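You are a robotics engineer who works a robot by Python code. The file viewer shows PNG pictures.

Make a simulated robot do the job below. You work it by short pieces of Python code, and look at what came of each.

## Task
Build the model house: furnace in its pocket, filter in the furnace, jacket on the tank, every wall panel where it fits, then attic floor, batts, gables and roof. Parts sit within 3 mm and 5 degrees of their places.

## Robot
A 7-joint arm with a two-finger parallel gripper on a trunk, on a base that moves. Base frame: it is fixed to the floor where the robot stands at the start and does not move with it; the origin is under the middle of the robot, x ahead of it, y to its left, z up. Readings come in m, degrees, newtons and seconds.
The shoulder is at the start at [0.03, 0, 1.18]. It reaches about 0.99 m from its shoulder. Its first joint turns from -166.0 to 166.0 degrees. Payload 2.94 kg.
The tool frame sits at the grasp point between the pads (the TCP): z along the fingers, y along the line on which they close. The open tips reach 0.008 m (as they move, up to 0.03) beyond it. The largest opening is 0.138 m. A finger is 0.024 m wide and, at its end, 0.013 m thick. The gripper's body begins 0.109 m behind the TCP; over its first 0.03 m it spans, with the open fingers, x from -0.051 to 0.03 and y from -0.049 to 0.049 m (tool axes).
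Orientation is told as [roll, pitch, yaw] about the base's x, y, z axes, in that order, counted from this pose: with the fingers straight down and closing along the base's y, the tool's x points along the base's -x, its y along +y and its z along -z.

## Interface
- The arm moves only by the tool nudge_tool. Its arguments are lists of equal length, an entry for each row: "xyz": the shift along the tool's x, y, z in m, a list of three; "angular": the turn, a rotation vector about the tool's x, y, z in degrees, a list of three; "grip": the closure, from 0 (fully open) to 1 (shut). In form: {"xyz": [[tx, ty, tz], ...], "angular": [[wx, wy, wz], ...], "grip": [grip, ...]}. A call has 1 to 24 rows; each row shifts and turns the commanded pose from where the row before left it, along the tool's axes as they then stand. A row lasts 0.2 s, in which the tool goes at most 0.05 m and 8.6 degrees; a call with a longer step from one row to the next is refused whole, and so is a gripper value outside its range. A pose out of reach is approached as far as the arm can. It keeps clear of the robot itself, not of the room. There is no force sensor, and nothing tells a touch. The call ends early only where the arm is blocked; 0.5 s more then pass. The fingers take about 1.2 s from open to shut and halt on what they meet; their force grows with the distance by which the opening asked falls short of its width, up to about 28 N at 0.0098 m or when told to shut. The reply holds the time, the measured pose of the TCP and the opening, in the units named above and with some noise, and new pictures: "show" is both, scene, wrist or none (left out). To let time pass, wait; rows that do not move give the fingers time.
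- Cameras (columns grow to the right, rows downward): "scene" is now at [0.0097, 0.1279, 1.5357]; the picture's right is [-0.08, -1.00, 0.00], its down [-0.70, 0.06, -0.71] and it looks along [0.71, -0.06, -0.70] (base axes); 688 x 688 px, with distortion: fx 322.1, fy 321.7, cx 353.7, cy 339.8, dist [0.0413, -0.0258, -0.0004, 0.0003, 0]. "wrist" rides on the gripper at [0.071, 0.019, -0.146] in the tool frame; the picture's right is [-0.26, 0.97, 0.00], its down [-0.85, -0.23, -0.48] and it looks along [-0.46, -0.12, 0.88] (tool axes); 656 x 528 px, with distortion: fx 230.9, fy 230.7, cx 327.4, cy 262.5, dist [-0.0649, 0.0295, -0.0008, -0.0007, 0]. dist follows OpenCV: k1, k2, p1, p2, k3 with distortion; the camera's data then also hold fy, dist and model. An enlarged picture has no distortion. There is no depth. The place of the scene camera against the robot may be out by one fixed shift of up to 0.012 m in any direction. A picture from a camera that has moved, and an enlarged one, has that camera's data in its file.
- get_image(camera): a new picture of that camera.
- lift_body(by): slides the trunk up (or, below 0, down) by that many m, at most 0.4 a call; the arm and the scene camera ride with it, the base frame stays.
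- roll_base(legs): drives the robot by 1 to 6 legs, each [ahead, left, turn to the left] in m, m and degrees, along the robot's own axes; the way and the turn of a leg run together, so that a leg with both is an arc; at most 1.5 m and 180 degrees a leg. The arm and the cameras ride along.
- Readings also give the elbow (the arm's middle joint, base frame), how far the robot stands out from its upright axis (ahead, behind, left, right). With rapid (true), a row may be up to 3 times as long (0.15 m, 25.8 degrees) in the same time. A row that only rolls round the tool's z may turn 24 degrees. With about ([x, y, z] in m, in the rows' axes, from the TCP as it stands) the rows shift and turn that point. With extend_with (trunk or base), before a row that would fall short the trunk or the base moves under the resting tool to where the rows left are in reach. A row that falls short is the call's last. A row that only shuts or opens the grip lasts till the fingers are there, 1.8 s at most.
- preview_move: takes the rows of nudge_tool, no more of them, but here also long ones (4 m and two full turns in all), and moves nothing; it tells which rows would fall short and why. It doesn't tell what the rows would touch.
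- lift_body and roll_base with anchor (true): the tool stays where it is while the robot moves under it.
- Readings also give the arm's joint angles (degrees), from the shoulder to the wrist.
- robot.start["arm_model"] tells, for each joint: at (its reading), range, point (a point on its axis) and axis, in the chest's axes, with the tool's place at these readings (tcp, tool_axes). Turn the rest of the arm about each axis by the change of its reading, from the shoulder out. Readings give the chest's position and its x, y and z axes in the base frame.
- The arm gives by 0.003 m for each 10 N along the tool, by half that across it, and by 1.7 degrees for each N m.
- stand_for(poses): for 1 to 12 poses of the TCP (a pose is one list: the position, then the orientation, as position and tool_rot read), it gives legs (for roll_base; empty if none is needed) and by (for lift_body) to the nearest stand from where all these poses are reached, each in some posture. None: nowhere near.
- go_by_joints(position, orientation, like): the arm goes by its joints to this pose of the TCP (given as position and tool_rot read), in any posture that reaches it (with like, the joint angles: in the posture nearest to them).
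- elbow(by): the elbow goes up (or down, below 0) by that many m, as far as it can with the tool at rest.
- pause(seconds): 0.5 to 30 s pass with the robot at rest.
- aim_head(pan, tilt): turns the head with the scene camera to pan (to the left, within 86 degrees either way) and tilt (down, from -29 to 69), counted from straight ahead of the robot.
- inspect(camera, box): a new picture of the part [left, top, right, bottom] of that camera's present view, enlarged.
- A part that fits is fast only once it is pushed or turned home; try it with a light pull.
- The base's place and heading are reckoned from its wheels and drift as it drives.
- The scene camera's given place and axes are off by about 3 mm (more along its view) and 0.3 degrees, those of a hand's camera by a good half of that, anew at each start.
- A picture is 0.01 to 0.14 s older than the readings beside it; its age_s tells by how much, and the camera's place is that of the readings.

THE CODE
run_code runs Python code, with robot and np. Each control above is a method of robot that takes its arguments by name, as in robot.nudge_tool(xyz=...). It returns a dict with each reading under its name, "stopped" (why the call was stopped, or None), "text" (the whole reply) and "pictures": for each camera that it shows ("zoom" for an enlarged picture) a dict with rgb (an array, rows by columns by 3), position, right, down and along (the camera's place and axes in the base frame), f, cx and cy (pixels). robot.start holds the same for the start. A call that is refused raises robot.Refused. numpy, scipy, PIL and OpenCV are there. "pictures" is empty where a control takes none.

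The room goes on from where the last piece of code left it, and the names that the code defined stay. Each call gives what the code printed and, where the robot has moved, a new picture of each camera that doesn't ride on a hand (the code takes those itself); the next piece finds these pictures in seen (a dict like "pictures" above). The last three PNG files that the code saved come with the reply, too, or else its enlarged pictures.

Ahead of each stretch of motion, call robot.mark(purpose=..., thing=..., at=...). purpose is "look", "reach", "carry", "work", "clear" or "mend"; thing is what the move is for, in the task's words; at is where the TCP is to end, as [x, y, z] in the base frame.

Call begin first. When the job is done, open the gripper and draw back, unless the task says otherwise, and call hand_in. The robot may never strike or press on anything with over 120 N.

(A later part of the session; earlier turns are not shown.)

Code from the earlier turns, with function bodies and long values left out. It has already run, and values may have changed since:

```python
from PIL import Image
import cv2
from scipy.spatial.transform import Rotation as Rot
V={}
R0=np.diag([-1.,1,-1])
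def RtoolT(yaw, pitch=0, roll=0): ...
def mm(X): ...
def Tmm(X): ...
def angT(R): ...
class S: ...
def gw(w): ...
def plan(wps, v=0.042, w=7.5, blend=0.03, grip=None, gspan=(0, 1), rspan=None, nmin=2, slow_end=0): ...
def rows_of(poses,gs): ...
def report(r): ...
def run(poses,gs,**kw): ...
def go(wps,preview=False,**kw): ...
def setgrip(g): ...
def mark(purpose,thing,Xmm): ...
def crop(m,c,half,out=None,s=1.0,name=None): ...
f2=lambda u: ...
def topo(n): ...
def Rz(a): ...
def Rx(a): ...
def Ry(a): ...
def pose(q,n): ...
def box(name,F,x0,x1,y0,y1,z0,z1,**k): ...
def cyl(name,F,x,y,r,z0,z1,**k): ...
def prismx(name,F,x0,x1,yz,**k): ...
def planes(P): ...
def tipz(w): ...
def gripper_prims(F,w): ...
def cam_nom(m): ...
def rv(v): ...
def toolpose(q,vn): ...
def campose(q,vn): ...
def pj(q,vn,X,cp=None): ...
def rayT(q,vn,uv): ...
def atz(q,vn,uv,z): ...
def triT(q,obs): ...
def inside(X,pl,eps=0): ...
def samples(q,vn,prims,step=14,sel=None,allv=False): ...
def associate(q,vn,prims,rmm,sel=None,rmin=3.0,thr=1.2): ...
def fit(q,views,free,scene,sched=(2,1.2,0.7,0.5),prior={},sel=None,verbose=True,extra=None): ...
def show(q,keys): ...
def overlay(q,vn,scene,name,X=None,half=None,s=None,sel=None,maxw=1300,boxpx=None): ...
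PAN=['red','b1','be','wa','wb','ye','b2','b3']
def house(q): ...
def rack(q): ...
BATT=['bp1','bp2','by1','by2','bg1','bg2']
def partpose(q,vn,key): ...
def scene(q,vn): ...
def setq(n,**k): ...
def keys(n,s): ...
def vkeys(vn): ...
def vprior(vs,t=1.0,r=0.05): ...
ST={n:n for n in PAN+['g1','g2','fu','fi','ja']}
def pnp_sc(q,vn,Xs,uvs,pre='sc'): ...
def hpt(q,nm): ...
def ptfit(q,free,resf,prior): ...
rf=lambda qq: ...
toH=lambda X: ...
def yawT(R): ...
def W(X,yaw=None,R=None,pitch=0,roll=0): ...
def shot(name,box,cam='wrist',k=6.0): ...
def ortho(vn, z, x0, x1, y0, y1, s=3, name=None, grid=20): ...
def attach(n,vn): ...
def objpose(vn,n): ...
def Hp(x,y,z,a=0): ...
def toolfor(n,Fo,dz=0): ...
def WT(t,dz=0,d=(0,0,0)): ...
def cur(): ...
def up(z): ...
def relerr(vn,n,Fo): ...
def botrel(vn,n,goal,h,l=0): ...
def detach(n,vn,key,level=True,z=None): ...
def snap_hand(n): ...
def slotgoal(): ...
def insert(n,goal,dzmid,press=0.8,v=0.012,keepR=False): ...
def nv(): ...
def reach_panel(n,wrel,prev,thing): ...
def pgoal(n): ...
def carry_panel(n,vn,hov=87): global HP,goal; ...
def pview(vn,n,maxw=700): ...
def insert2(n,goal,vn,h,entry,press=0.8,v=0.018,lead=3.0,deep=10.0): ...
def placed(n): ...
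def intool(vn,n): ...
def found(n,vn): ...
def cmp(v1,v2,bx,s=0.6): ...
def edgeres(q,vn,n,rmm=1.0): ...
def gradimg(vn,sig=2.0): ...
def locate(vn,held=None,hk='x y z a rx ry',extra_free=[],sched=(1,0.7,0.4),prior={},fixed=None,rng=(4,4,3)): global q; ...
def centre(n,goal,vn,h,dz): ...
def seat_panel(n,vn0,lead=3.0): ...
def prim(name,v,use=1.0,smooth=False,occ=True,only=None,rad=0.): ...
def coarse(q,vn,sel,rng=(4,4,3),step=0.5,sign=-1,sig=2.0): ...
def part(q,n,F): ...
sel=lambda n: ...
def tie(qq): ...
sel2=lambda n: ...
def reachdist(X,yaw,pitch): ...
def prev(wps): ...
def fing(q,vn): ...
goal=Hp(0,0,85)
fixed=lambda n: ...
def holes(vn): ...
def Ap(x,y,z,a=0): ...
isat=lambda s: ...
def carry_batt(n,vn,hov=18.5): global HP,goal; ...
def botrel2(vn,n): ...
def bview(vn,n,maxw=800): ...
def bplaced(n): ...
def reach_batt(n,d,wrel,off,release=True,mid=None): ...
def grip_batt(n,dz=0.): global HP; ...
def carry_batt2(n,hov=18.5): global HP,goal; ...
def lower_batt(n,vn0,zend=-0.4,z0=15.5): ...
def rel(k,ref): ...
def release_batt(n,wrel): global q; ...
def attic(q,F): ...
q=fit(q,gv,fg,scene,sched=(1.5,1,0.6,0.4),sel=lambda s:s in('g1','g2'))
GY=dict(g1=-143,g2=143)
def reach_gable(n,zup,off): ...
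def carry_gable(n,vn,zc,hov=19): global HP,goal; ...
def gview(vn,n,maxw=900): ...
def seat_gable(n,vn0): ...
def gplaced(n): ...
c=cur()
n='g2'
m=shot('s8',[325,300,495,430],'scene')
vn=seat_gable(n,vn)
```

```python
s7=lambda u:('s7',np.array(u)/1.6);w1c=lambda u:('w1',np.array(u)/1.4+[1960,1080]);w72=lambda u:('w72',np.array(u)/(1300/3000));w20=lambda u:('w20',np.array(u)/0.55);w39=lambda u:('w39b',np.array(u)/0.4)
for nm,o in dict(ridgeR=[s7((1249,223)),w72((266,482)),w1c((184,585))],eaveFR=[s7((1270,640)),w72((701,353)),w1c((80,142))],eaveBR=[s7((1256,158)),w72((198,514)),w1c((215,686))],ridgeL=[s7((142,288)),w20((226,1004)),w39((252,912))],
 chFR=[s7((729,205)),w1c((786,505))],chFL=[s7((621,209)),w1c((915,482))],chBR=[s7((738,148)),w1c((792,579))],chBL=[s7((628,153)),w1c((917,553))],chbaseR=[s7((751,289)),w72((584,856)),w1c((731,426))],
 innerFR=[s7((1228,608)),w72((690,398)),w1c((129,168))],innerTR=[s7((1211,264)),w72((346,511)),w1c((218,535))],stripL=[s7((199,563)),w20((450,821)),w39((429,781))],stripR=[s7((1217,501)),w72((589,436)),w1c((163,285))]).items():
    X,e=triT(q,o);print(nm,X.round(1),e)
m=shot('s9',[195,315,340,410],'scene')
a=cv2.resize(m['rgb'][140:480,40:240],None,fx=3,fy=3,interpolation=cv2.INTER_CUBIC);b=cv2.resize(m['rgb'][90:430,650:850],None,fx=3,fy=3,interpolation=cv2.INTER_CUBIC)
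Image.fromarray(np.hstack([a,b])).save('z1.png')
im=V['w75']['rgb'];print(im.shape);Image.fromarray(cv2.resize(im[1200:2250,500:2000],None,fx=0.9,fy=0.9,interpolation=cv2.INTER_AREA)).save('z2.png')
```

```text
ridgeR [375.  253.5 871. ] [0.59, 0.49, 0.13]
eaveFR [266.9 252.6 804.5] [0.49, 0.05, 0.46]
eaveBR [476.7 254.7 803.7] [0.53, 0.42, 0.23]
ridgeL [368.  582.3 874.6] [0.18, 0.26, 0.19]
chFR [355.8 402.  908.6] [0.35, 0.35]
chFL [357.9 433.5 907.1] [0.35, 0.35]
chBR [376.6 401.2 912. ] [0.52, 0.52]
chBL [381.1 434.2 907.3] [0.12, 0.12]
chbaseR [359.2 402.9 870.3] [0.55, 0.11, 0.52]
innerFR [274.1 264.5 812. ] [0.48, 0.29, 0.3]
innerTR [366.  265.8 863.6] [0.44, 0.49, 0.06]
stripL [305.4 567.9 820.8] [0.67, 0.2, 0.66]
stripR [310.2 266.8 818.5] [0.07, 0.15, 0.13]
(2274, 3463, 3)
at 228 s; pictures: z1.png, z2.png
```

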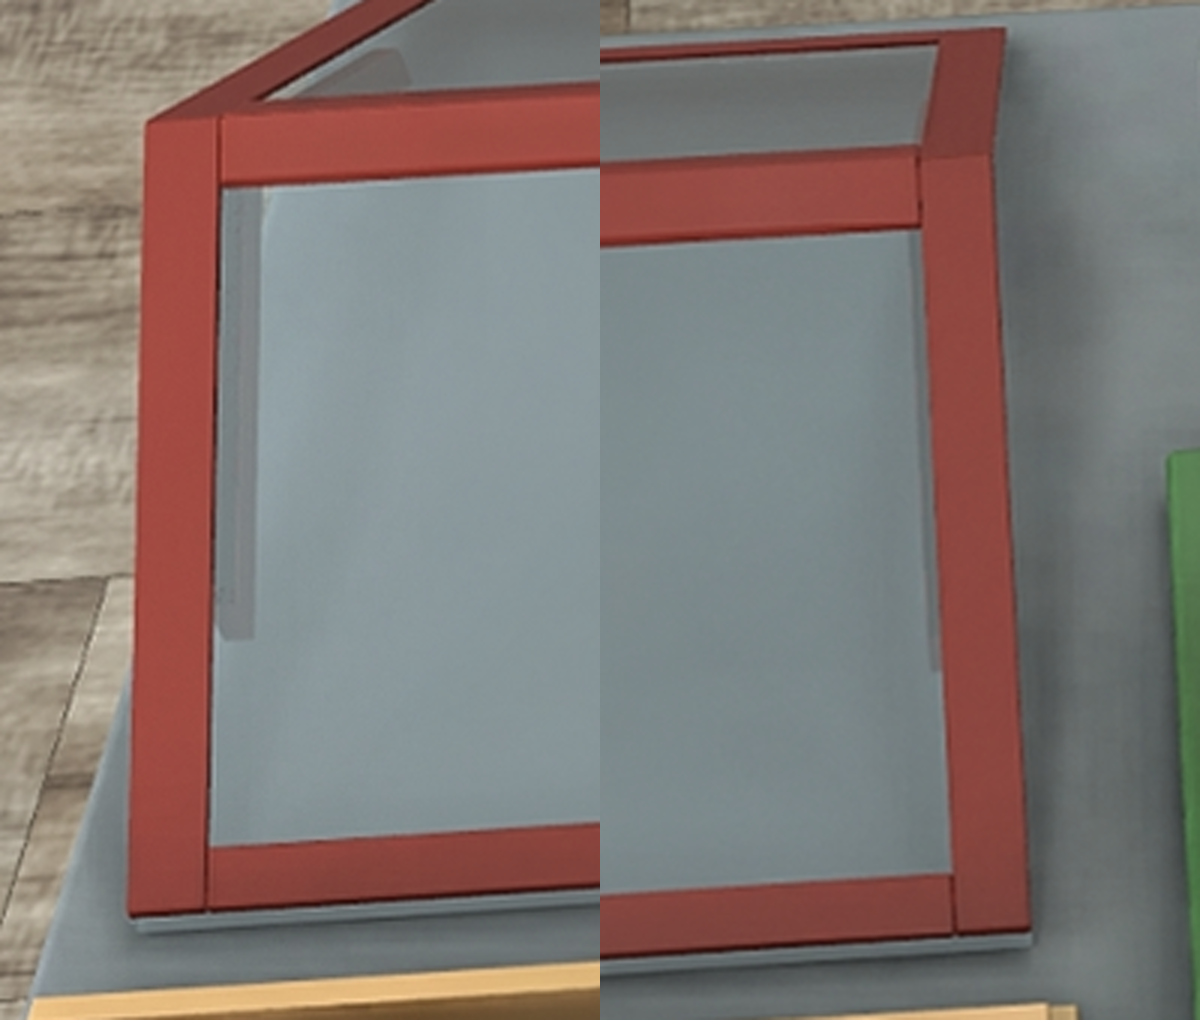

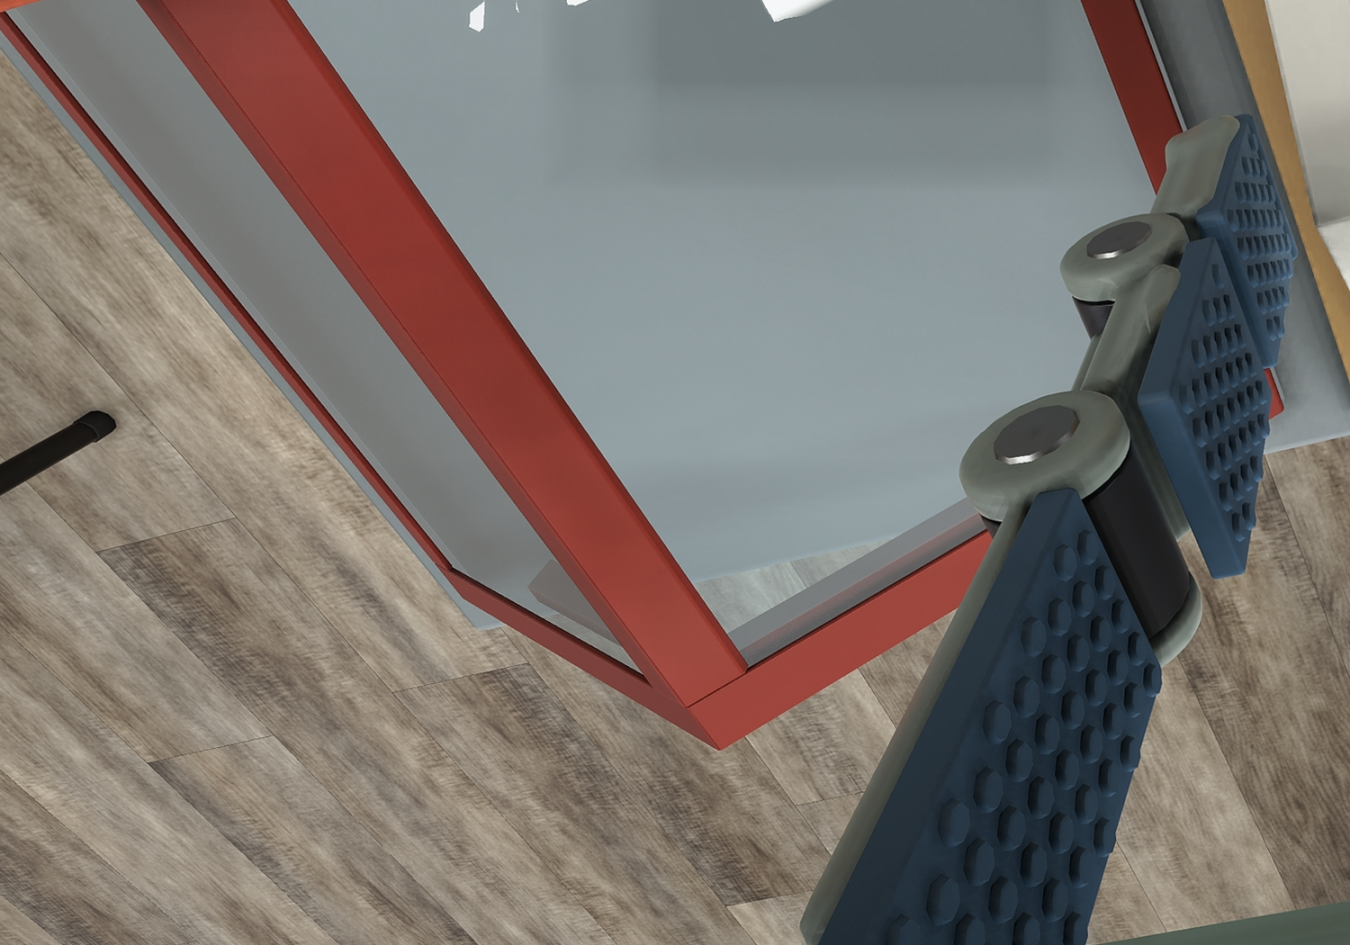

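```python
def roof(q,F):
    g=lambda k:q['F.'+k];o=[];L,Sl,tf=g('L'),g('S'),g('tf')
    for s in(-1,1):
        Rs=(Rz(180) if s<0 else np.eye(3))@Ry(g('al'));G=(F[0]@Rs,F[1])
        for e in(-1,1): o.append(box('rf.e',G,0,Sl,*sorted([e*L,e*(L-g('we'))]),-tf,0))
        o.append(box('rf.v',G,Sl-g('wv'),Sl,-L+g('we'),L-g('we'),-tf,0))
        o.append(box('rf.r',G,0,g('wr'),-L+g('we'),L-g('we'),-tf,0))
    o.append(box('rf.c',F,-g('cx'),g('cx'),-g('cy'),g('cy'),-8,g('ch'),only='nobot'))
    return o
setq('F',L=165,S=125.5,tf=1.2,al=33.69,we=12,wv=10,wr=11.5,cx=11,cy=15.5,ch=35)
setq('rf',x=370.3,y=418,z=874,a=0.55)
ST['rf']='rf'
for v in V: V[v]['state']['rf']='rf'
rv_=['s9','w1','w72','w75','w20','w17','w39b','w26']
isrf=lambda s:s.startswith('rf')
V['w1']['mask']=[[(2440,900),(3194,900),(3194,1875),(2700,1875),(2860,1480),(2630,1300),(2450,1140)]]
q=fit(q,rv_,keys('rf','x y z a')+keys('F','L S'),scene,sched=(2.5,1.5),sel=isrf,verbose=False)
q=fit(q,rv_,keys('rf','x y z a')+keys('F','L S we wv wr cx cy ch al'),scene,sched=(2,1.2,0.7),sel=isrf,verbose=False)
frf=keys('rf','x y z a')+keys('F','L S we wv wr cx cy ch al tf')
q=fit(q,rv_,frf,scene,sched=(0.7,0.5,0.4),sel=isrf);show(q,frf)
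overlay(q,'s9',scene,'z1',sel=isrf,maxw=1300);overlay(q,'w72',scene,'z2',sel=isrf,maxw=1200)
```

```text
Traceback (most recent call last):
  File "code90", line 17, in <module>
    q=fit(q,rv_,keys('rf','x y z a')+keys('F','L S'),scene,sched=(2.5,1.5),sel=isrf,verbose=False)
KeyError: 'pair'
at 228 s; pictures: none, as the robot has not moved
```

```python
V['s9']['pair']='w77'
q=fit(q,rv_,keys('rf','x y z a')+keys('F','L S'),scene,sched=(2.5,1.5),sel=isrf,verbose=False)
q=fit(q,rv_,keys('rf','x y z a')+keys('F','L S we wv wr cx cy ch al'),scene,sched=(2,1.2,0.7),sel=isrf,verbose=False)
frf=keys('rf','x y z a')+keys('F','L S we wv wr cx cy ch al tf')
q=fit(q,rv_,frf,scene,sched=(0.7,0.5,0.4),sel=isrf);show(q,frf)
overlay(q,'s9',scene,'z1',sel=isrf,maxw=1300);overlay(q,'w72',scene,'z2',sel=isrf,maxw=1200)
```

```text
s9 n 610 / 613 med px 0.3 inl 0.92
w1 n 409 / 411 med px 0.15 inl 0.98
w72 n 543 / 545 med px 0.35 inl 0.97
w75 n 494 / 660 med px 0.96 inl 0.74
w20 n 391 / 391 med px 0.64 inl 0.9
w17 n 343 / 354 med px 0.59 inl 0.78
w39b n 274 / 286 med px 1.24 inl 0.65
w26 n 235 / 244 med px 0.73 inl 0.91
rf.x=369.45(0.08)  rf.y=418.20(0.04)  rf.z=875.15(0.08)  rf.a=0.56(0.01)  F.L=164.82(0.05)  F.S=125.57(0.07)  F.we=11.95(0.05)  F.wv=9.98(0.06)  F.wr=11.78(0.04)  F.cx=12.22(0.10)  F.cy=15.25(0.07)  F.ch=34.87(0.12)  F.al=33.79(0.02)  F.tf=1.03(0.06)
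z1 s9 origin 41 48 scale 1.643
z2 w72 origin 418 774 scale 0.718
at 228 s; pictures: z1.png, z2.png
```

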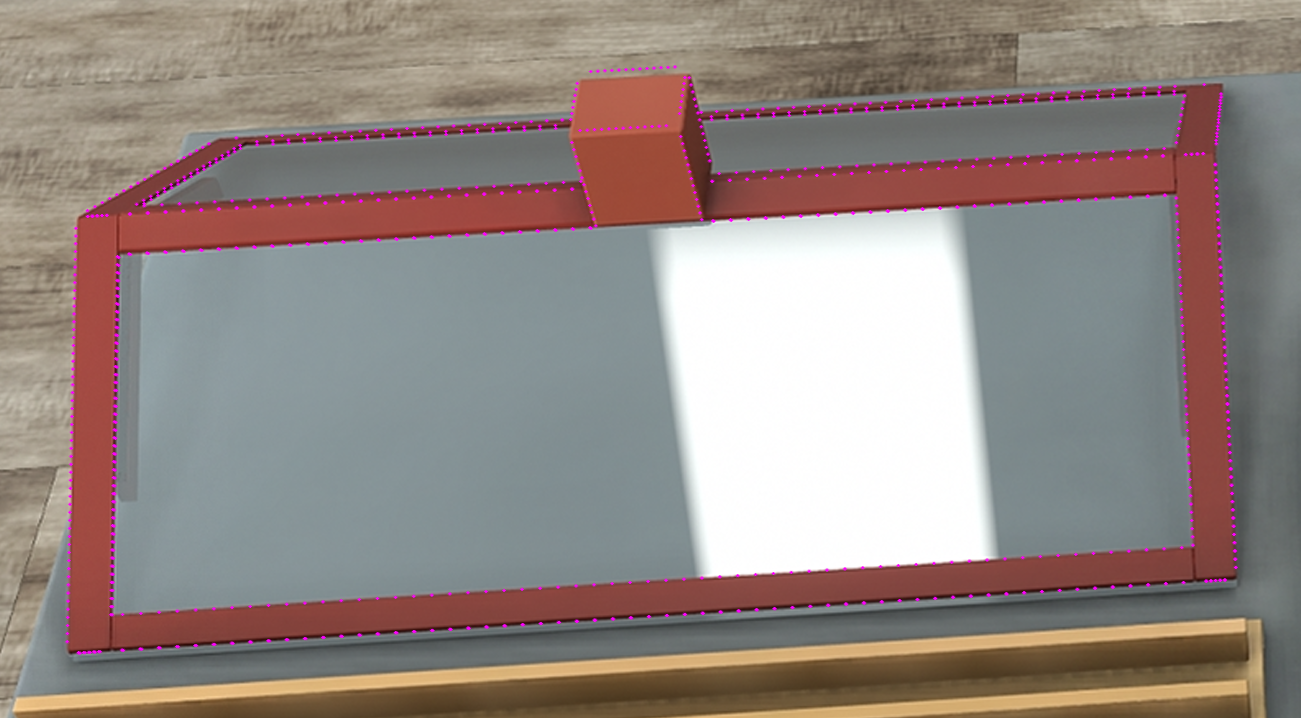

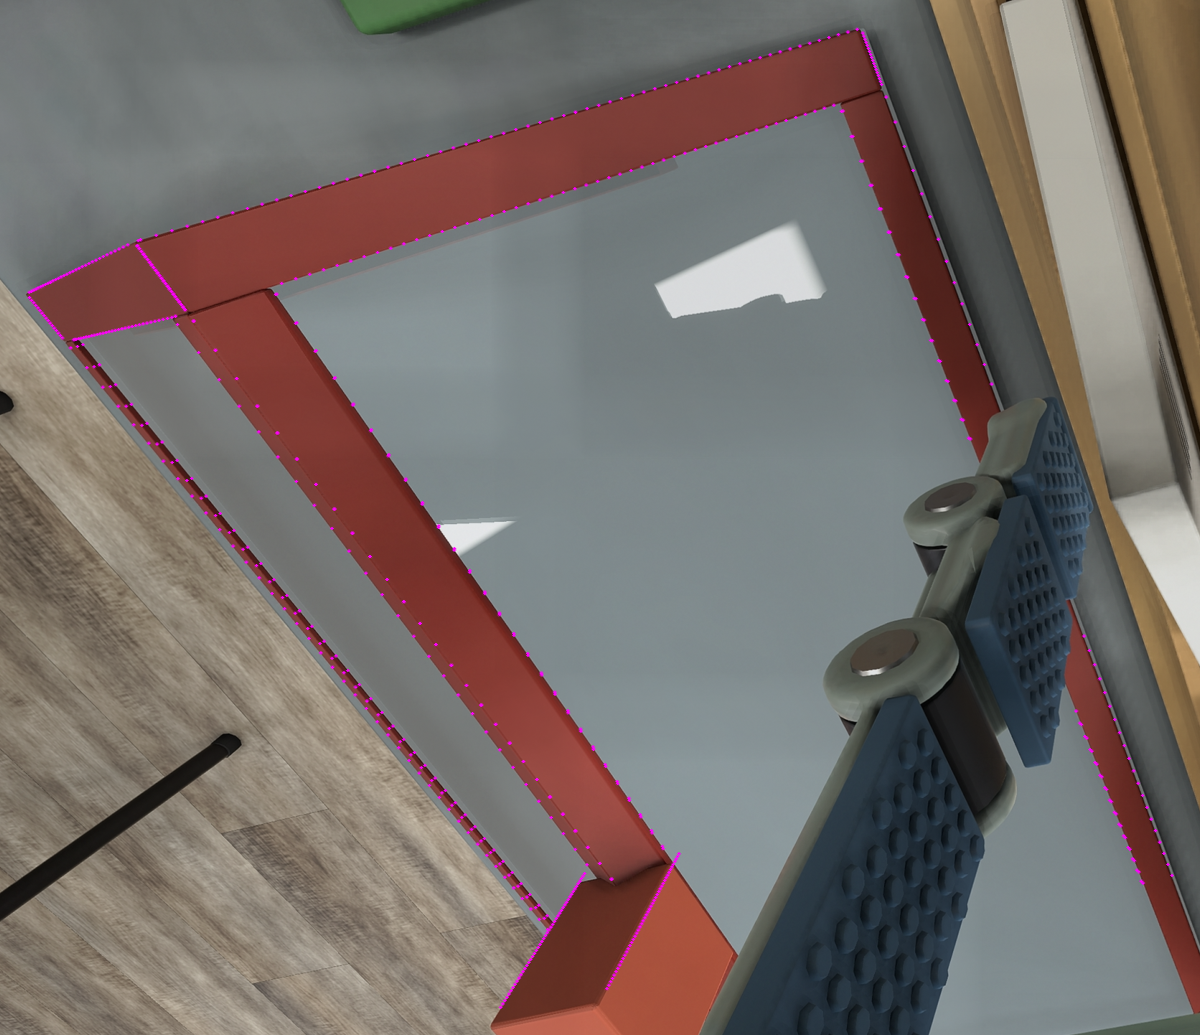

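```python
setq('F',ch=32.6,cx=12,cy=15)
q=fit(q,['s9','w1','w72','w17','w43'],keys('F','cx cy ch'),scene,sched=(1,0.6),sel=lambda s:s=='rf.c',verbose=False);show(q,keys('F','cx cy ch'))
gplaced('g2');c=cur();mark('clear','gable',[c[0],c[1],1045]);setgrip(gw(28))
S.off=np.array([0.6,1.2,-0.2]);S.Roff=np.eye(3)
F=pose(q,'rf');Rg=F[0]@Ry(-20)@R0;zt=F[0].T@Rg[:,2]
g=F[0]@(np.array([0,0,18.])-15.5*zt)+F[1];print(g,'tip centre over ridge',(np.array([0,0,18.])+14.4*zt).round(1),reachdist(g,0.56,-20),reachdist(g+[0,0,200],0.56,-20))
mark('reach','roof',g)
r=go([up(1050),W(g+[0,0,85],R=Rg),W(g,R=Rg)],grip=gw(50),gspan=(0.3,0.7),blend=[0.02,0.035],slow_end=1)
vn=nv();shot(vn,[0,0,656,385]);locate(vn,fixed=lambda s:isrf(s) or s[0]=='R')
R,p=toolpose(q,vn);print('tool in roof frame',(F[0].T@(p-F[1])).round(2),Rot.from_matrix(Rg.T@R).as_rotvec(degrees=True))
overlay(q,vn,scene,'z1',boxpx=(0,0,4000,2400),maxw=1400)
```

```text
F.cx=12.17(0.09)  F.cy=15.29(0.07)  F.ch=32.38(0.18)
t 228.1 meas [249.4 189.7 985.8] [0.3 0.1 0.1] cmd [250.4 189.3 985.5] [0.31 0.16 0.25] w 0.0279 stop None J [-26.4, 40.3, -23.5, 89.0, 18.6, 54.7, -2.8] chest z 1.1802
["joints allow a turn about the tool's z of: [200.0, -220.0]"]
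[364.15   418.1517 907.7108] tip centre over ridge [4.9 0.  4.5] (np.float64(651.0), array([ 271.,  418., 1163.]), array([-290.,   88., 1180.])) (np.float64(676.0), array([ 271.,  418., 1363.]), array([-290.,   88., 1180.]))
13 rows
t 231.1 meas [362.9 416.6 907.5] [  0.28   0.3  -19.9 ] cmd [363.6 417.  907.9] [  0.52   0.19 -20.  ] w 0.0494 stop None J [-41.8, 64.3, -24.7, 59.9, 17.1, 41.7, 22.8] chest z 1.1806
["joints allow a turn about the tool's z of: [170.0, -230.0]"]
coarse [-0.5  0.   0. ] score 3.22 next 2.36
w78 n 1190 / 1257 med px 0.53 inl 0.97
w78.tx=-0.74(0.05)  w78.ty=0.27(0.06)  w78.tz=0.53(0.03)  w78.rx=-0.01(0.02)  w78.ry=-0.04(0.03)  w78.rz=0.06(0.01)
tool [363.98 418.47 906.89] [  0.28   0.36 -19.87] off [ 0.43  1.52 -1.02] [ 0.24  0.13 -0.17] read-vis [-1.1  -1.87  0.61]
tool in roof frame [-5.47  0.32 31.74] [-0.1674  0.1321  0.2416]
z1 w78 origin 0 0 scale 0.35
at 231 s; pictures: scene, z1.png
```

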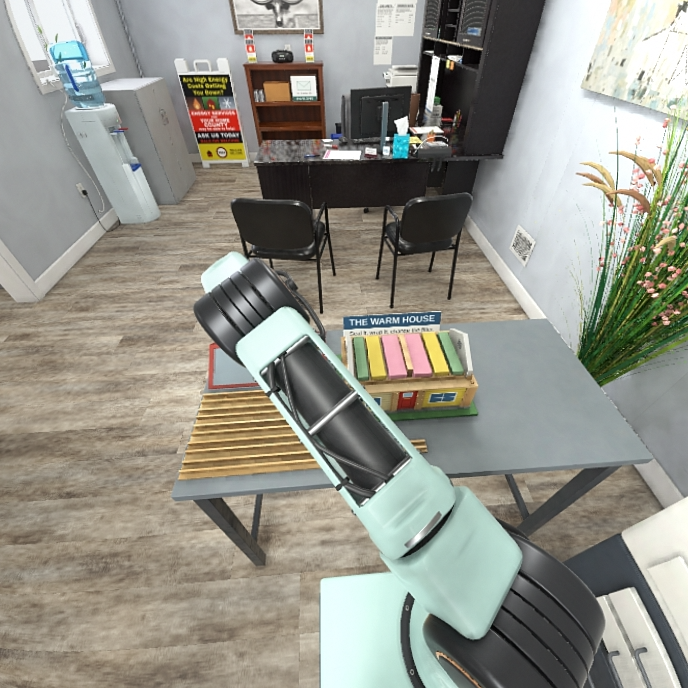

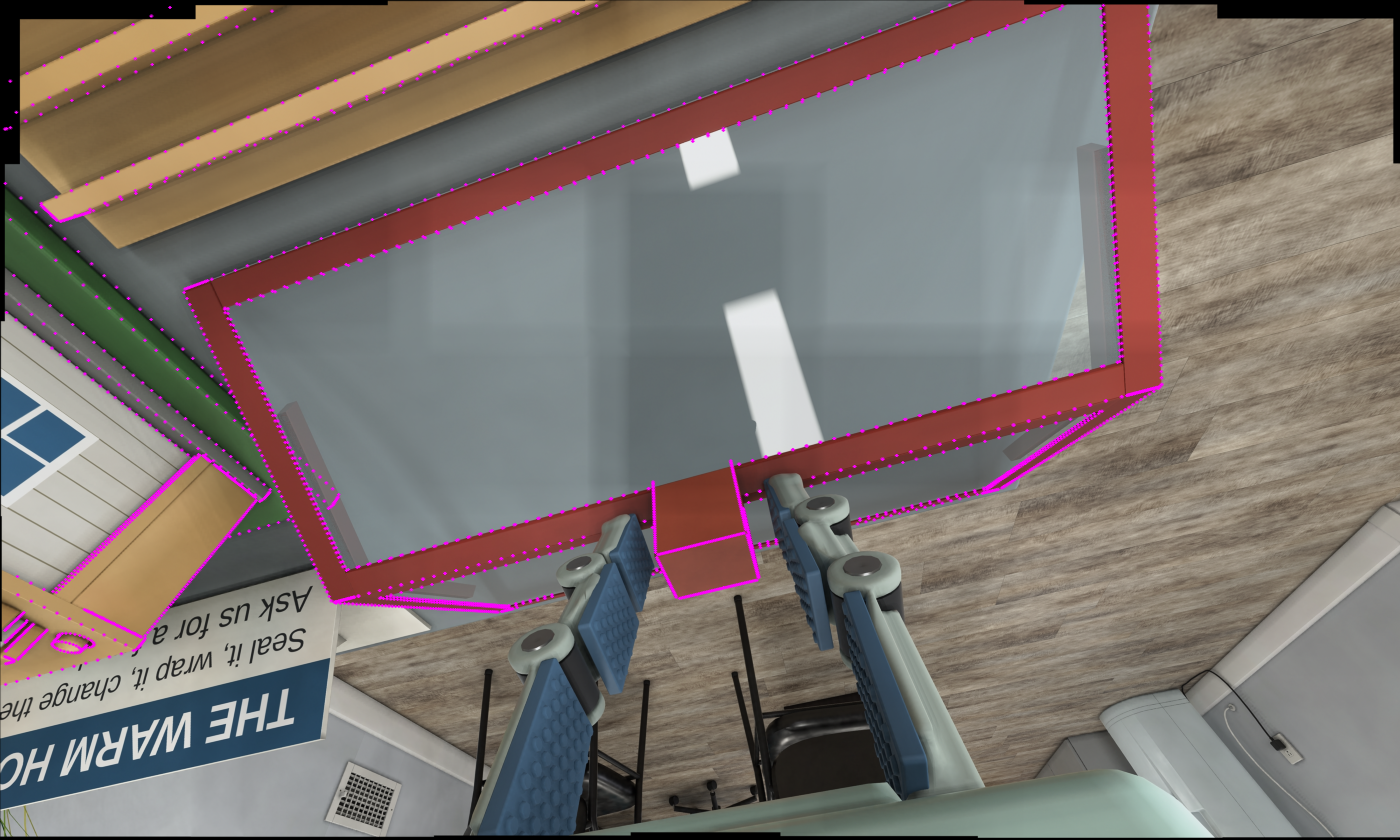

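```python
_roof0=roof
def roof(q,F):
    o=_roof0(q,F);g=lambda k:q['F.'+k]
    for s in(-1,1):
        Rs=(Rz(180) if s<0 else np.eye(3))@Ry(g('al'));G=(F[0]@Rs,F[1])
        for e in(-1,1): o.append(box('lip',G,8,g('ul'),*sorted([e*g('lv'),e*(g('lv')+3)]),-g('ld'),-5,occ=False,use=q.get('F.uselip',0)))
    return o
setq('F',ul=83,lv=150.5,ld=11,uselip=1)
def lipfit():
    global q
    q=fit(q,['w78','w20','w39b','w72','s9','w1'],keys('F','ul lv ld'),scene,sched=(1.5,1,0.6),sel=lambda s:s=='lip');show(q,keys('F','ul lv ld'))
lipfit()
a=overlay(q,'w78',scene,None,boxpx=(2950,350,3400,1150),s=1.,sel=lambda s:s=='lip');b=overlay(q,'w78',scene,None,boxpx=(700,1000,1150,1800),s=1.,sel=lambda s:s=='lip')
Image.fromarray(np.hstack([b,a])).save('z1.png');q['F.uselip']=0
m=shot('s10',[325,295,495,430],'scene');m['mask']=[[(0,150),(480,620),(700,820),(0,820)]]
q=fit(q,['s10'],vkeys('s10'),scene,sched=(1,0.6),sel=lambda s:s[0]=='H' or isat(s),prior=vprior(['s10'],0.5,0.04))
fg=keys('p_g1','x y z a')+keys('p_g2','x y z a')
q=fit(q,['s10'],fg,scene,sched=(1.5,1,0.6),sel=lambda s:s in('g1','g2'),prior={k:(q[k],0.7) for k in fg})
print(rel('p_g1','at2'),rel('p_g2','at2'));show(q,fg)
overlay(q,'s10',scene,'z2',boxpx=(40,120,1000,700),maxw=1300,sel=lambda s:s in('g1','g2'))
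```

```text
w78 n 311 / 340 med px 1.09 inl 0.78
w20 n 97 / 102 med px 1.79 inl 0.38
w39b n 96 / 131 med px 0.8 inl 0.86
w72 n 2 / 48 med px 2.81 inl 0.5
s9 n 47 / 48 med px 1.09 inl 0.62
w1 n 14 / 14 med px 1.48 inl 0.07
F.ul=82.14(0.26)  F.lv=151.34(0.04)  F.ld=12.70(0.10)
s10 n 464 / 464 med px 0.32 inl 0.91
s10 n 68 / 68 med px 0.18 inl 0.94
(array([   0.2, -142.4,   -0.1]), array([-90.19,   0.  ,   0.  ])) (array([  0.1, 143.1,   0.1]), array([-90.,   0.,   0.]))
p_g1.x=250.57(0.51)  p_g1.y=-95.16(0.33)  p_g1.z=903.54(0.50)  p_g1.a=-89.56(0.28)  p_g2.x=247.27(0.61)  p_g2.y=190.36(0.52)  p_g2.z=903.72(0.60)  p_g2.a=-89.37(0.53)
z2 s10 origin 40 120 scale 1.354
at 231 s; pictures: z1.png, z2.png
```

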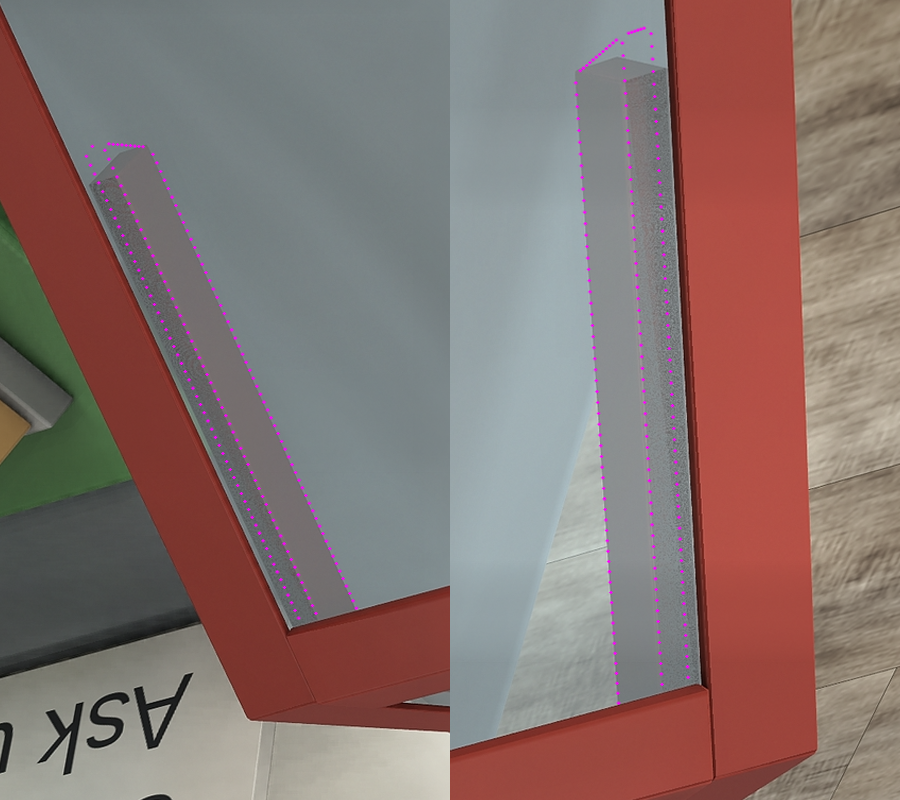

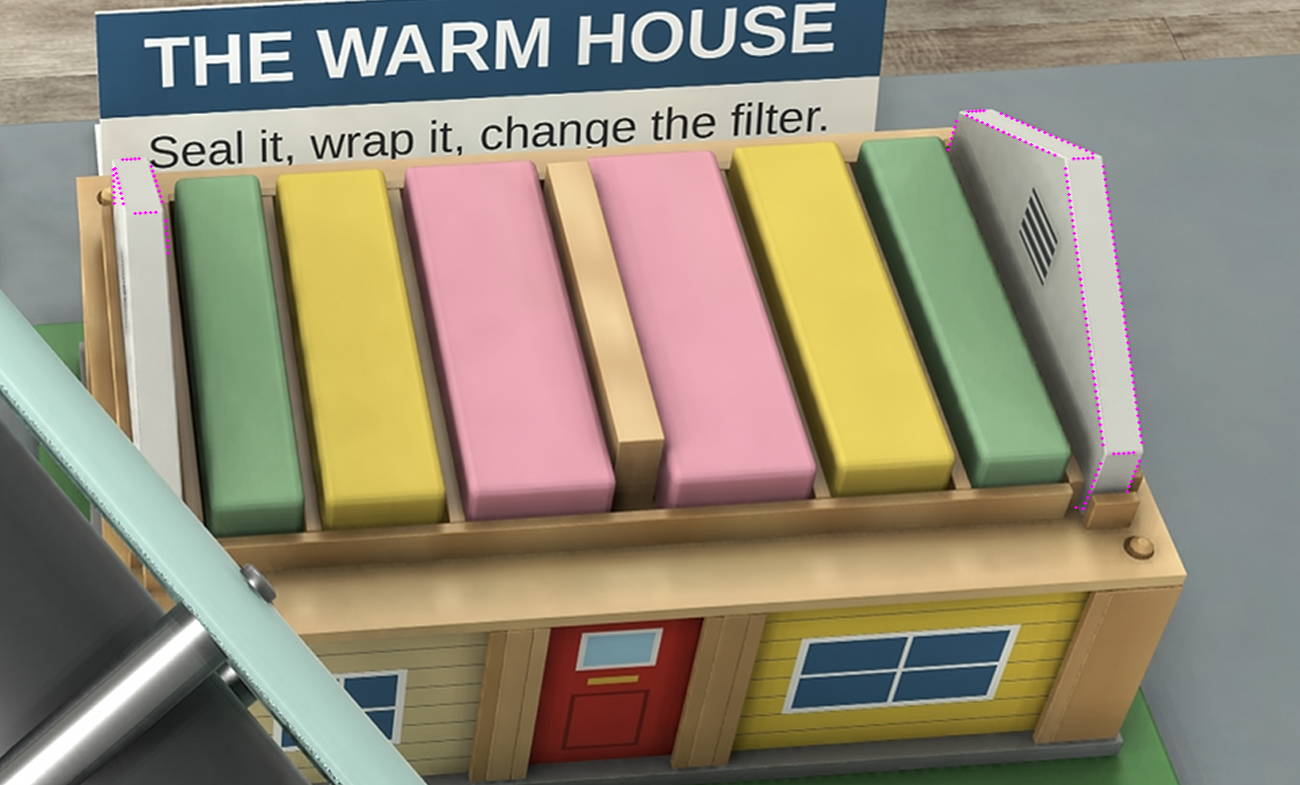

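```python
attach('rf','w78');r=setgrip(gw(16));assert 0.027<r['width']<0.033,r['width']
q['h_rf.y']=-0.1
goal=Ap(0.15,0.2,86);t=toolfor('rf',goal);print(t[0],yawT(t[1]));mark('carry','roof',t[0])
p0=up(1108);S.off=np.array([0.4,1.0,0.0]);S.Roff=np.eye(3)
r=go([p0,W([t[0][0],t[0][1],1108],R=t[1]),WT(t,19)],blend=[0.04,0.03],v=0.036,slow_end=1.5)
vn=nv();shot(vn,[0,0,656,385]);m=shot('s11',[325,285,495,430],'scene');m['pair']=vn
fixed=lambda s:isat(s) or s in BATT or s in('g1','g2') or s[0]=='H'
locate(vn,'h_rf',fixed=fixed,sched=(1.5,1,0.7,0.4));t_,a_,F=relerr(vn,'rf',goal)
overlay(q,vn,scene,'z1',boxpx=(0,0,4000,2200),maxw=1500);overlay(q,'s11',scene,'z2',boxpx=(0,0,1050,850),maxw=1200)
```

```text
in hand [ -5.64  -0.44 -31.71] 0.18 -0.18 19.87
t 231.9 meas [363.8 418.9 907.7] [  0.28   0.3  -19.9 ] cmd [363.6 417.  907.9] [  0.52   0.19 -20.  ] w 0.0319 stop None J [-41.8, 64.4, -24.7, 59.7, 17.0, 41.9, 22.9] chest z 1.1806
["joints allow a turn about the tool's z of: [170.0, -230.0]"]
[ 243.4493   47.3962 1021.3908] [  0.3532   0.3826 -19.8653]
22 rows
t 236.7 meas [ 243.4   48.4 1040.2] [  0.28   0.4  -19.9 ] cmd [ 243.    46.4 1040.4] [  0.35   0.38 -19.87] w 0.0319 stop None J [-15.5, 22.4, -25.7, 111.5, 24.4, 30.3, -26.0] chest z 1.1809
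["joints allow a turn about the tool's z of: [230.0, -220.0]"]
coarse [ 0.   0.  -0.5] score 1.61 next 1.43
w79 n 2388 / 2596 med px 0.66 inl 0.89
w79.tx=0.66(0.09)  w79.ty=-0.43(0.11)  w79.tz=-0.24(0.06)  w79.rx=-0.03(0.04)  w79.ry=0.05(0.03)  w79.rz=-0.09(0.02)  h_rf.x=-5.62(0.03)  h_rf.y=-0.14(0.06)  h_rf.z=-31.70(0.04)  h_rf.a=0.16(0.02)  h_rf.rx=-0.14(0.03)  h_rf.ry=19.93(0.03)
tool [ 243.24   48.11 1039.76] [  0.27   0.37 -19.79] off [ 0.19  1.71 -0.63] [ 0.01  0.07 -0.08] read-vis [0.12 0.26 0.44]
rf vs goal: origin [-0.23  0.68 18.38] yaw,ry,rx [-0.1   0.14  0.06]
z1 w79 origin 0 0 scale 0.375
z2 s11 origin 0 0 scale 1.143
at 237 s; pictures: scene, z1.png, z2.png
```

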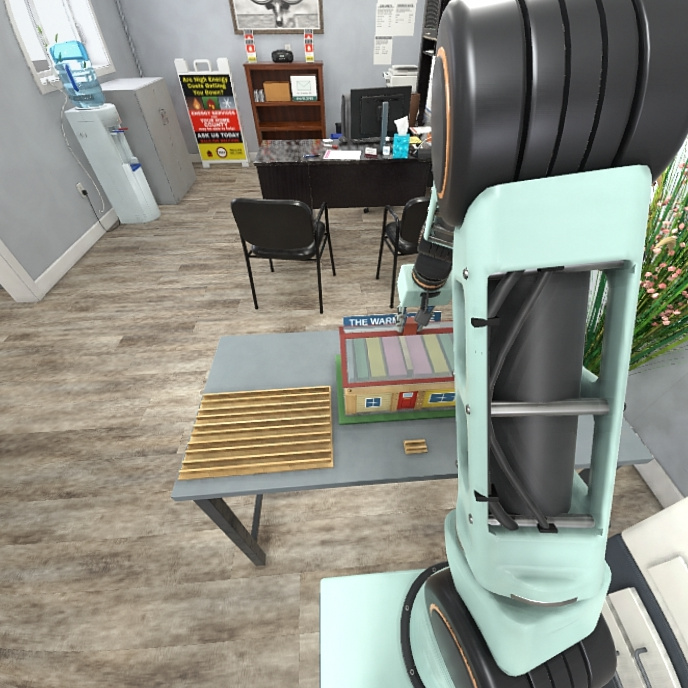

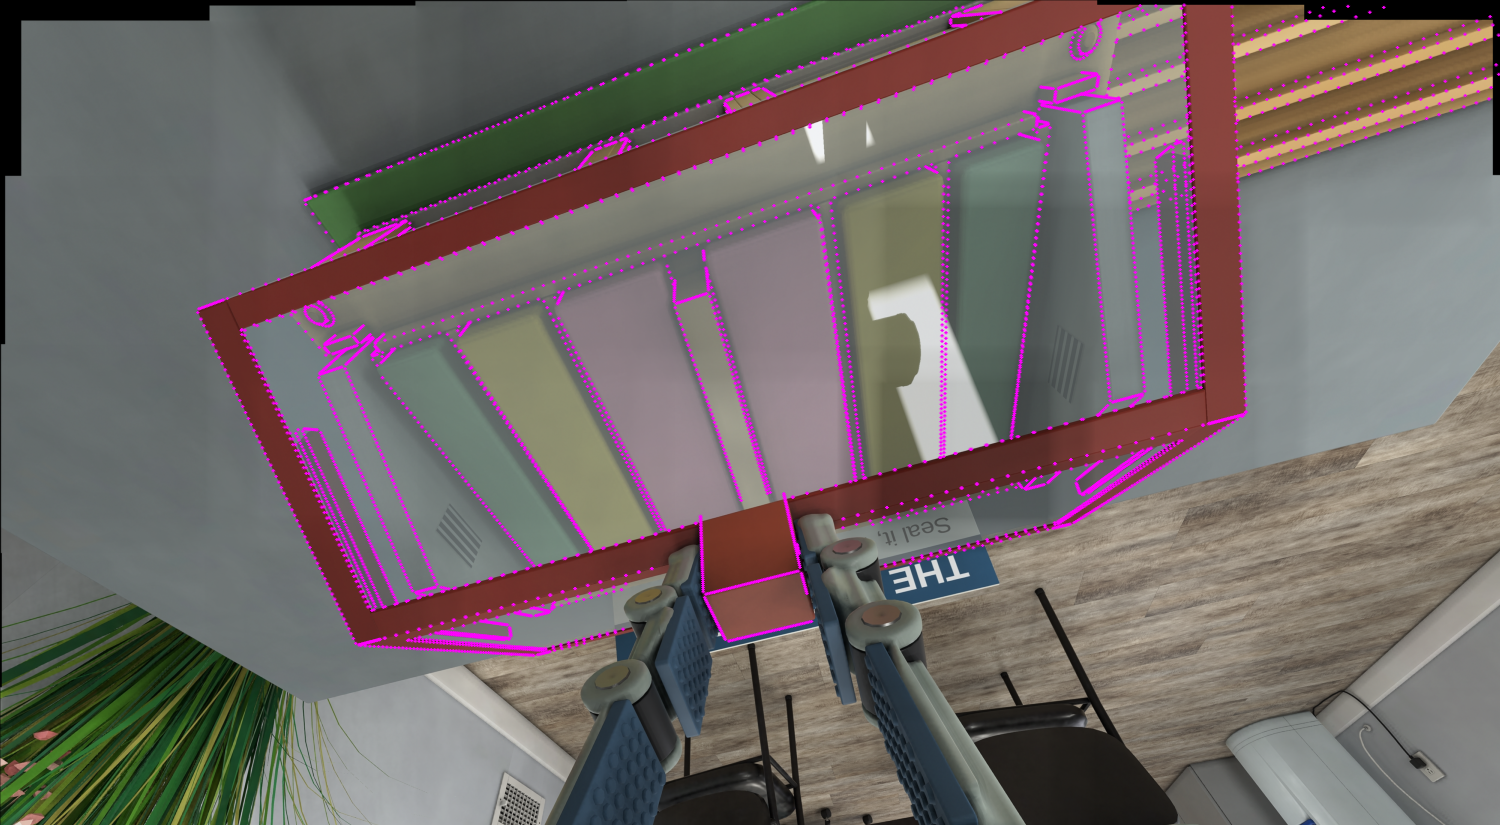

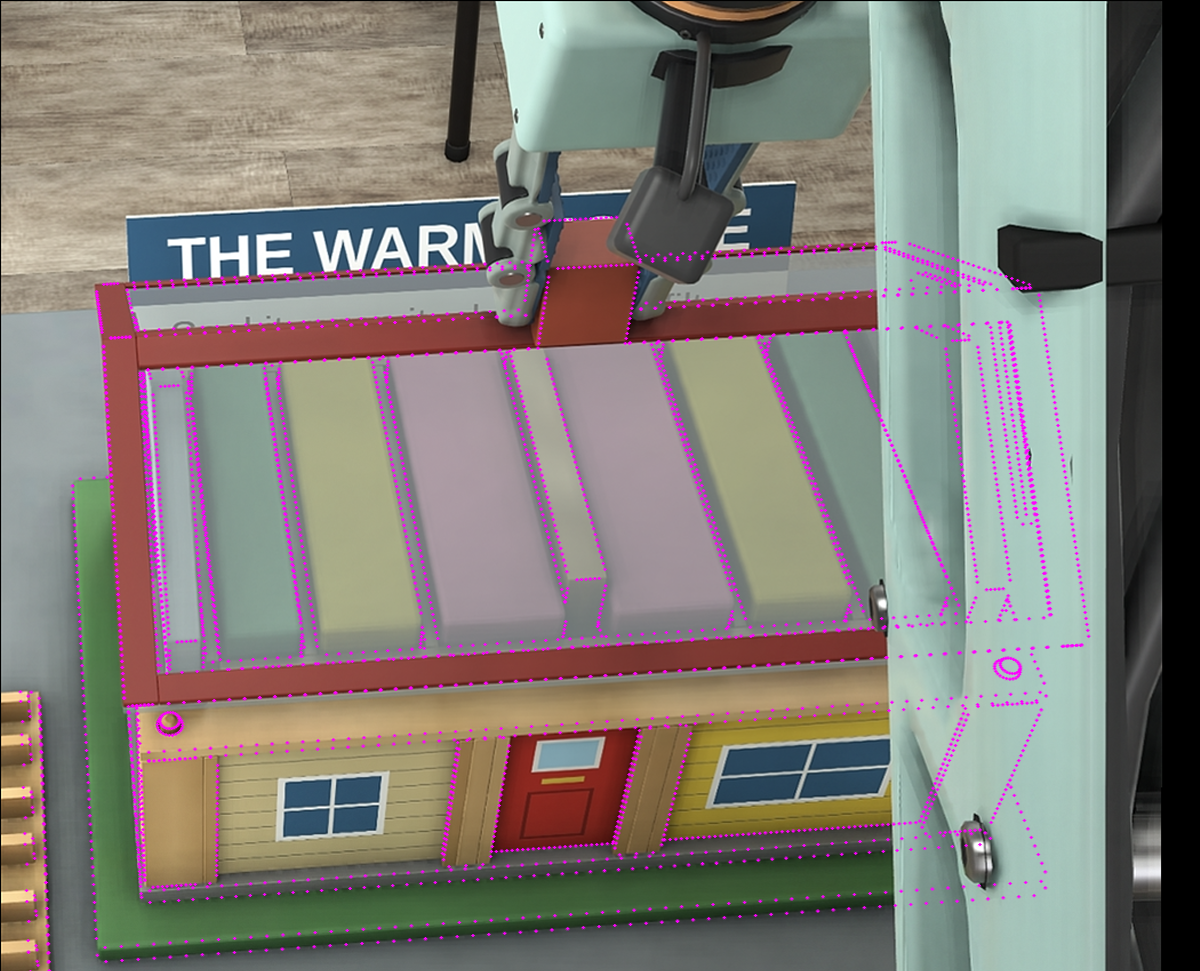

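```python
r=insert('rf',goal,13.5,v=0.006,press=1.0)
vn=nv();shot(vn,[0,0,656,385]);locate(vn,'h_rf',fixed=fixed,sched=(1.5,1,0.7,0.4));t_,a_,F=relerr(vn,'rf',goal)
overlay(q,vn,scene,'z1',boxpx=(400,0,3500,1900),maxw=1200)
```

```text
t 238.1 meas [ 242.2   47.8 1021.5] [  0.28   0.3  -20.1 ] cmd [ 243.2   45.7 1021. ] [  0.46   0.36 -20.  ] w 0.0319 stop None J [-14.0, 24.1, -23.8, 112.4, 26.2, 27.6, -27.8] chest z 1.181
["joints allow a turn about the tool's z of: [230.0, -220.0]"]
coarse [ 0.   0.  -0.5] score 1.73 next 1.39
w80 n 2331 / 2524 med px 0.61 inl 0.92
w80.tx=0.96(0.07)  w80.ty=0.37(0.08)  w80.tz=-0.89(0.05)  w80.rx=0.00(0.03)  w80.ry=0.02(0.03)  w80.rz=0.02(0.02)  h_rf.x=-5.62(0.03)  h_rf.y=-0.10(0.06)  h_rf.z=-31.70(0.04)  h_rf.a=0.16(0.02)  h_rf.rx=-0.15(0.03)  h_rf.ry=19.93(0.03)
tool [ 243.4    48.23 1020.9 ] [  0.31   0.29 -19.86] off [ 0.19  2.49 -0.1 ] [-0.02  0.14 -0.17] read-vis [-1.17 -0.42  0.6 ]
rf vs goal: origin [-0.03  0.79 -0.47] yaw,ry,rx [-0.1   0.07 -0.03]
z1 w80 origin 400 0 scale 0.387
at 238 s; pictures: scene, z1.png
```

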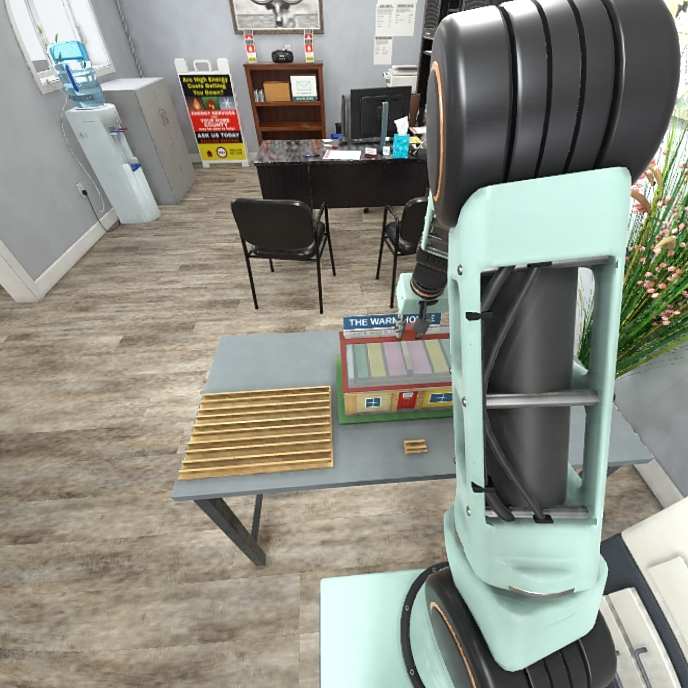

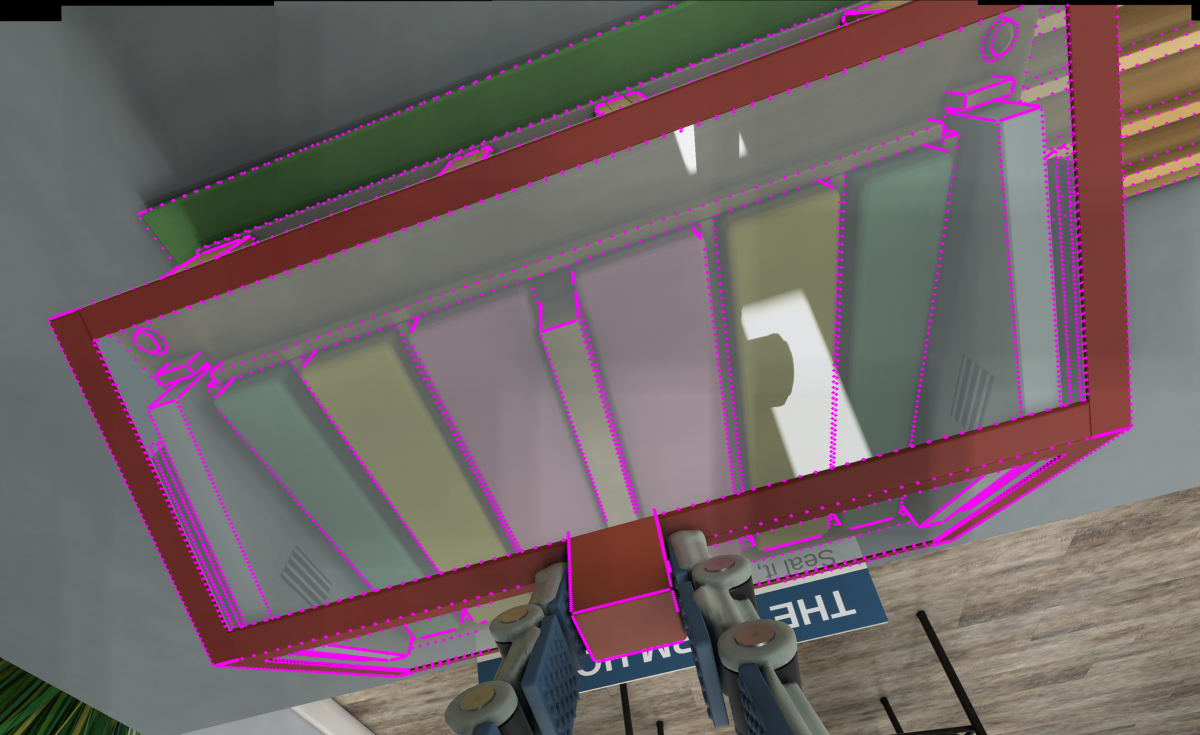

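```python
detach('rf','w80','rf2')
end=np.array([110,-230,1120.]);mark('clear','roof',end)
setgrip(gw(52));c=cur()
r=go([(mm(c+[-8,0,85]-S.off),None),W(end,0.5)],grip=0.0,gspan=(0.25,0.9),blend=0.035,slow_end=0.5)
m=shot('s12',[320,290,500,435],'scene')
q=fit(q,['s12'],vkeys('s12'),scene,sched=(1,0.6),sel=lambda s:s[0]=='H',prior=vprior(['s12'],0.5,0.04))
vn=nv();shot(vn,[330,150,656,400]);locate(vn,fixed=lambda s:s[0]=='H' or s in PAN)
ff=keys('rf2','x y z a rx ry')+keys('at2','x y z a')+keys('p_g1','x y z')+keys('p_g2','x y z')
q=fit(q,['s12',vn],ff,scene,sched=(1.5,1,0.6,0.4),sel=lambda s:isrf(s) or isat(s) or s in('g1','g2'),prior={k:(q.get(k,0),1.5) for k in ff});show(q,ff)
for k in('at2','p_g1','p_g2','rf2'):print(k,rel(k,'H'))
Image.fromarray(cv2.resize(m['rgb'],None,fx=1.25,fy=1.25,interpolation=cv2.INTER_CUBIC)).save('z1.png')
Image.fromarray(cv2.resize(V[vn]['rgb'],None,fx=0.6,fy=0.6,interpolation=cv2.INTER_AREA)).save('z2.png')
```

```text
t 238.9 meas [ 243.3   47.8 1021.1] [  0.28   0.3  -20.1 ] cmd [ 243.2   45.7 1021. ] [  0.46   0.36 -20.  ] w 0.0523 stop None J [-14.0, 24.0, -23.9, 112.6, 26.2, 27.5, -27.8] chest z 1.1809
["joints allow a turn about the tool's z of: [230.0, -220.0]"]
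12 rows
t 241.8 meas [ 107.8 -230.8 1119.9] [ 0.4  0.3 -0.2] cmd [ 109.8 -232.5 1120.1] [ 0.67  0.02 -0.14] w 0.1379 stop None J [12.6, 27.3, -36.9, 89.4, 17.5, 69.2, -52.7] chest z 1.1799
["joints allow a turn about the tool's z of: [260.0, -130.0]"]
s12 n 247 / 247 med px 0.59 inl 0.93
coarse [-2.   0.5  1. ] score 2.7 next 2.53
w81 n 430 / 431 med px 0.42 inl 0.96
w81.tx=-0.28(0.41)  w81.ty=1.62(0.45)  w81.tz=0.76(0.64)  w81.rx=0.03(0.09)  w81.ry=-0.01(0.08)  w81.rz=0.07(0.04)
tool [ 107.86 -229.84 1120.14] [ 0.46  0.37 -0.08] off [-1.95  2.65  0.05] [ 0.35  0.06 -0.21] read-vis [-0.03 -0.95 -0.24]
s12 n 1192 / 1207 med px 0.4 inl 0.93
w81 n 1122 / 1145 med px 0.44 inl 0.9
rf2.x=248.80(0.07)  rf2.y=48.57(0.06)  rf2.z=989.27(0.09)  rf2.a=0.67(0.03)  rf2.rx=0.15(0.03)  rf2.ry=-0.10(0.04)  at2.x=248.60(0.08)  at2.y=47.65(0.07)  at2.z=903.96(0.13)  at2.a=0.61(0.03)  p_g1.x=249.98(0.36)  p_g1.y=-94.50(0.13)  p_g1.z=904.18(0.28)  p_g2.x=247.69(0.14)  p_g2.y=191.43(0.19)  p_g2.z=904.27(0.16)
at2 (array([ 0.5,  0.5, 85.4]), array([0.07, 0.  , 0.  ]))
p_g1 (array([   0.6, -141.7,   85.6]), array([-90.1,   0. ,   0. ]))
p_g2 (array([  1. , 144.3,  85.7]), array([-89.91,   0.  ,   0.  ]))
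rf2 (array([  0.7,   1.4, 170.7]), array([ 0.14, -0.1 ,  0.15]))
at 242 s; pictures: scene, z1.png, z2.png
```

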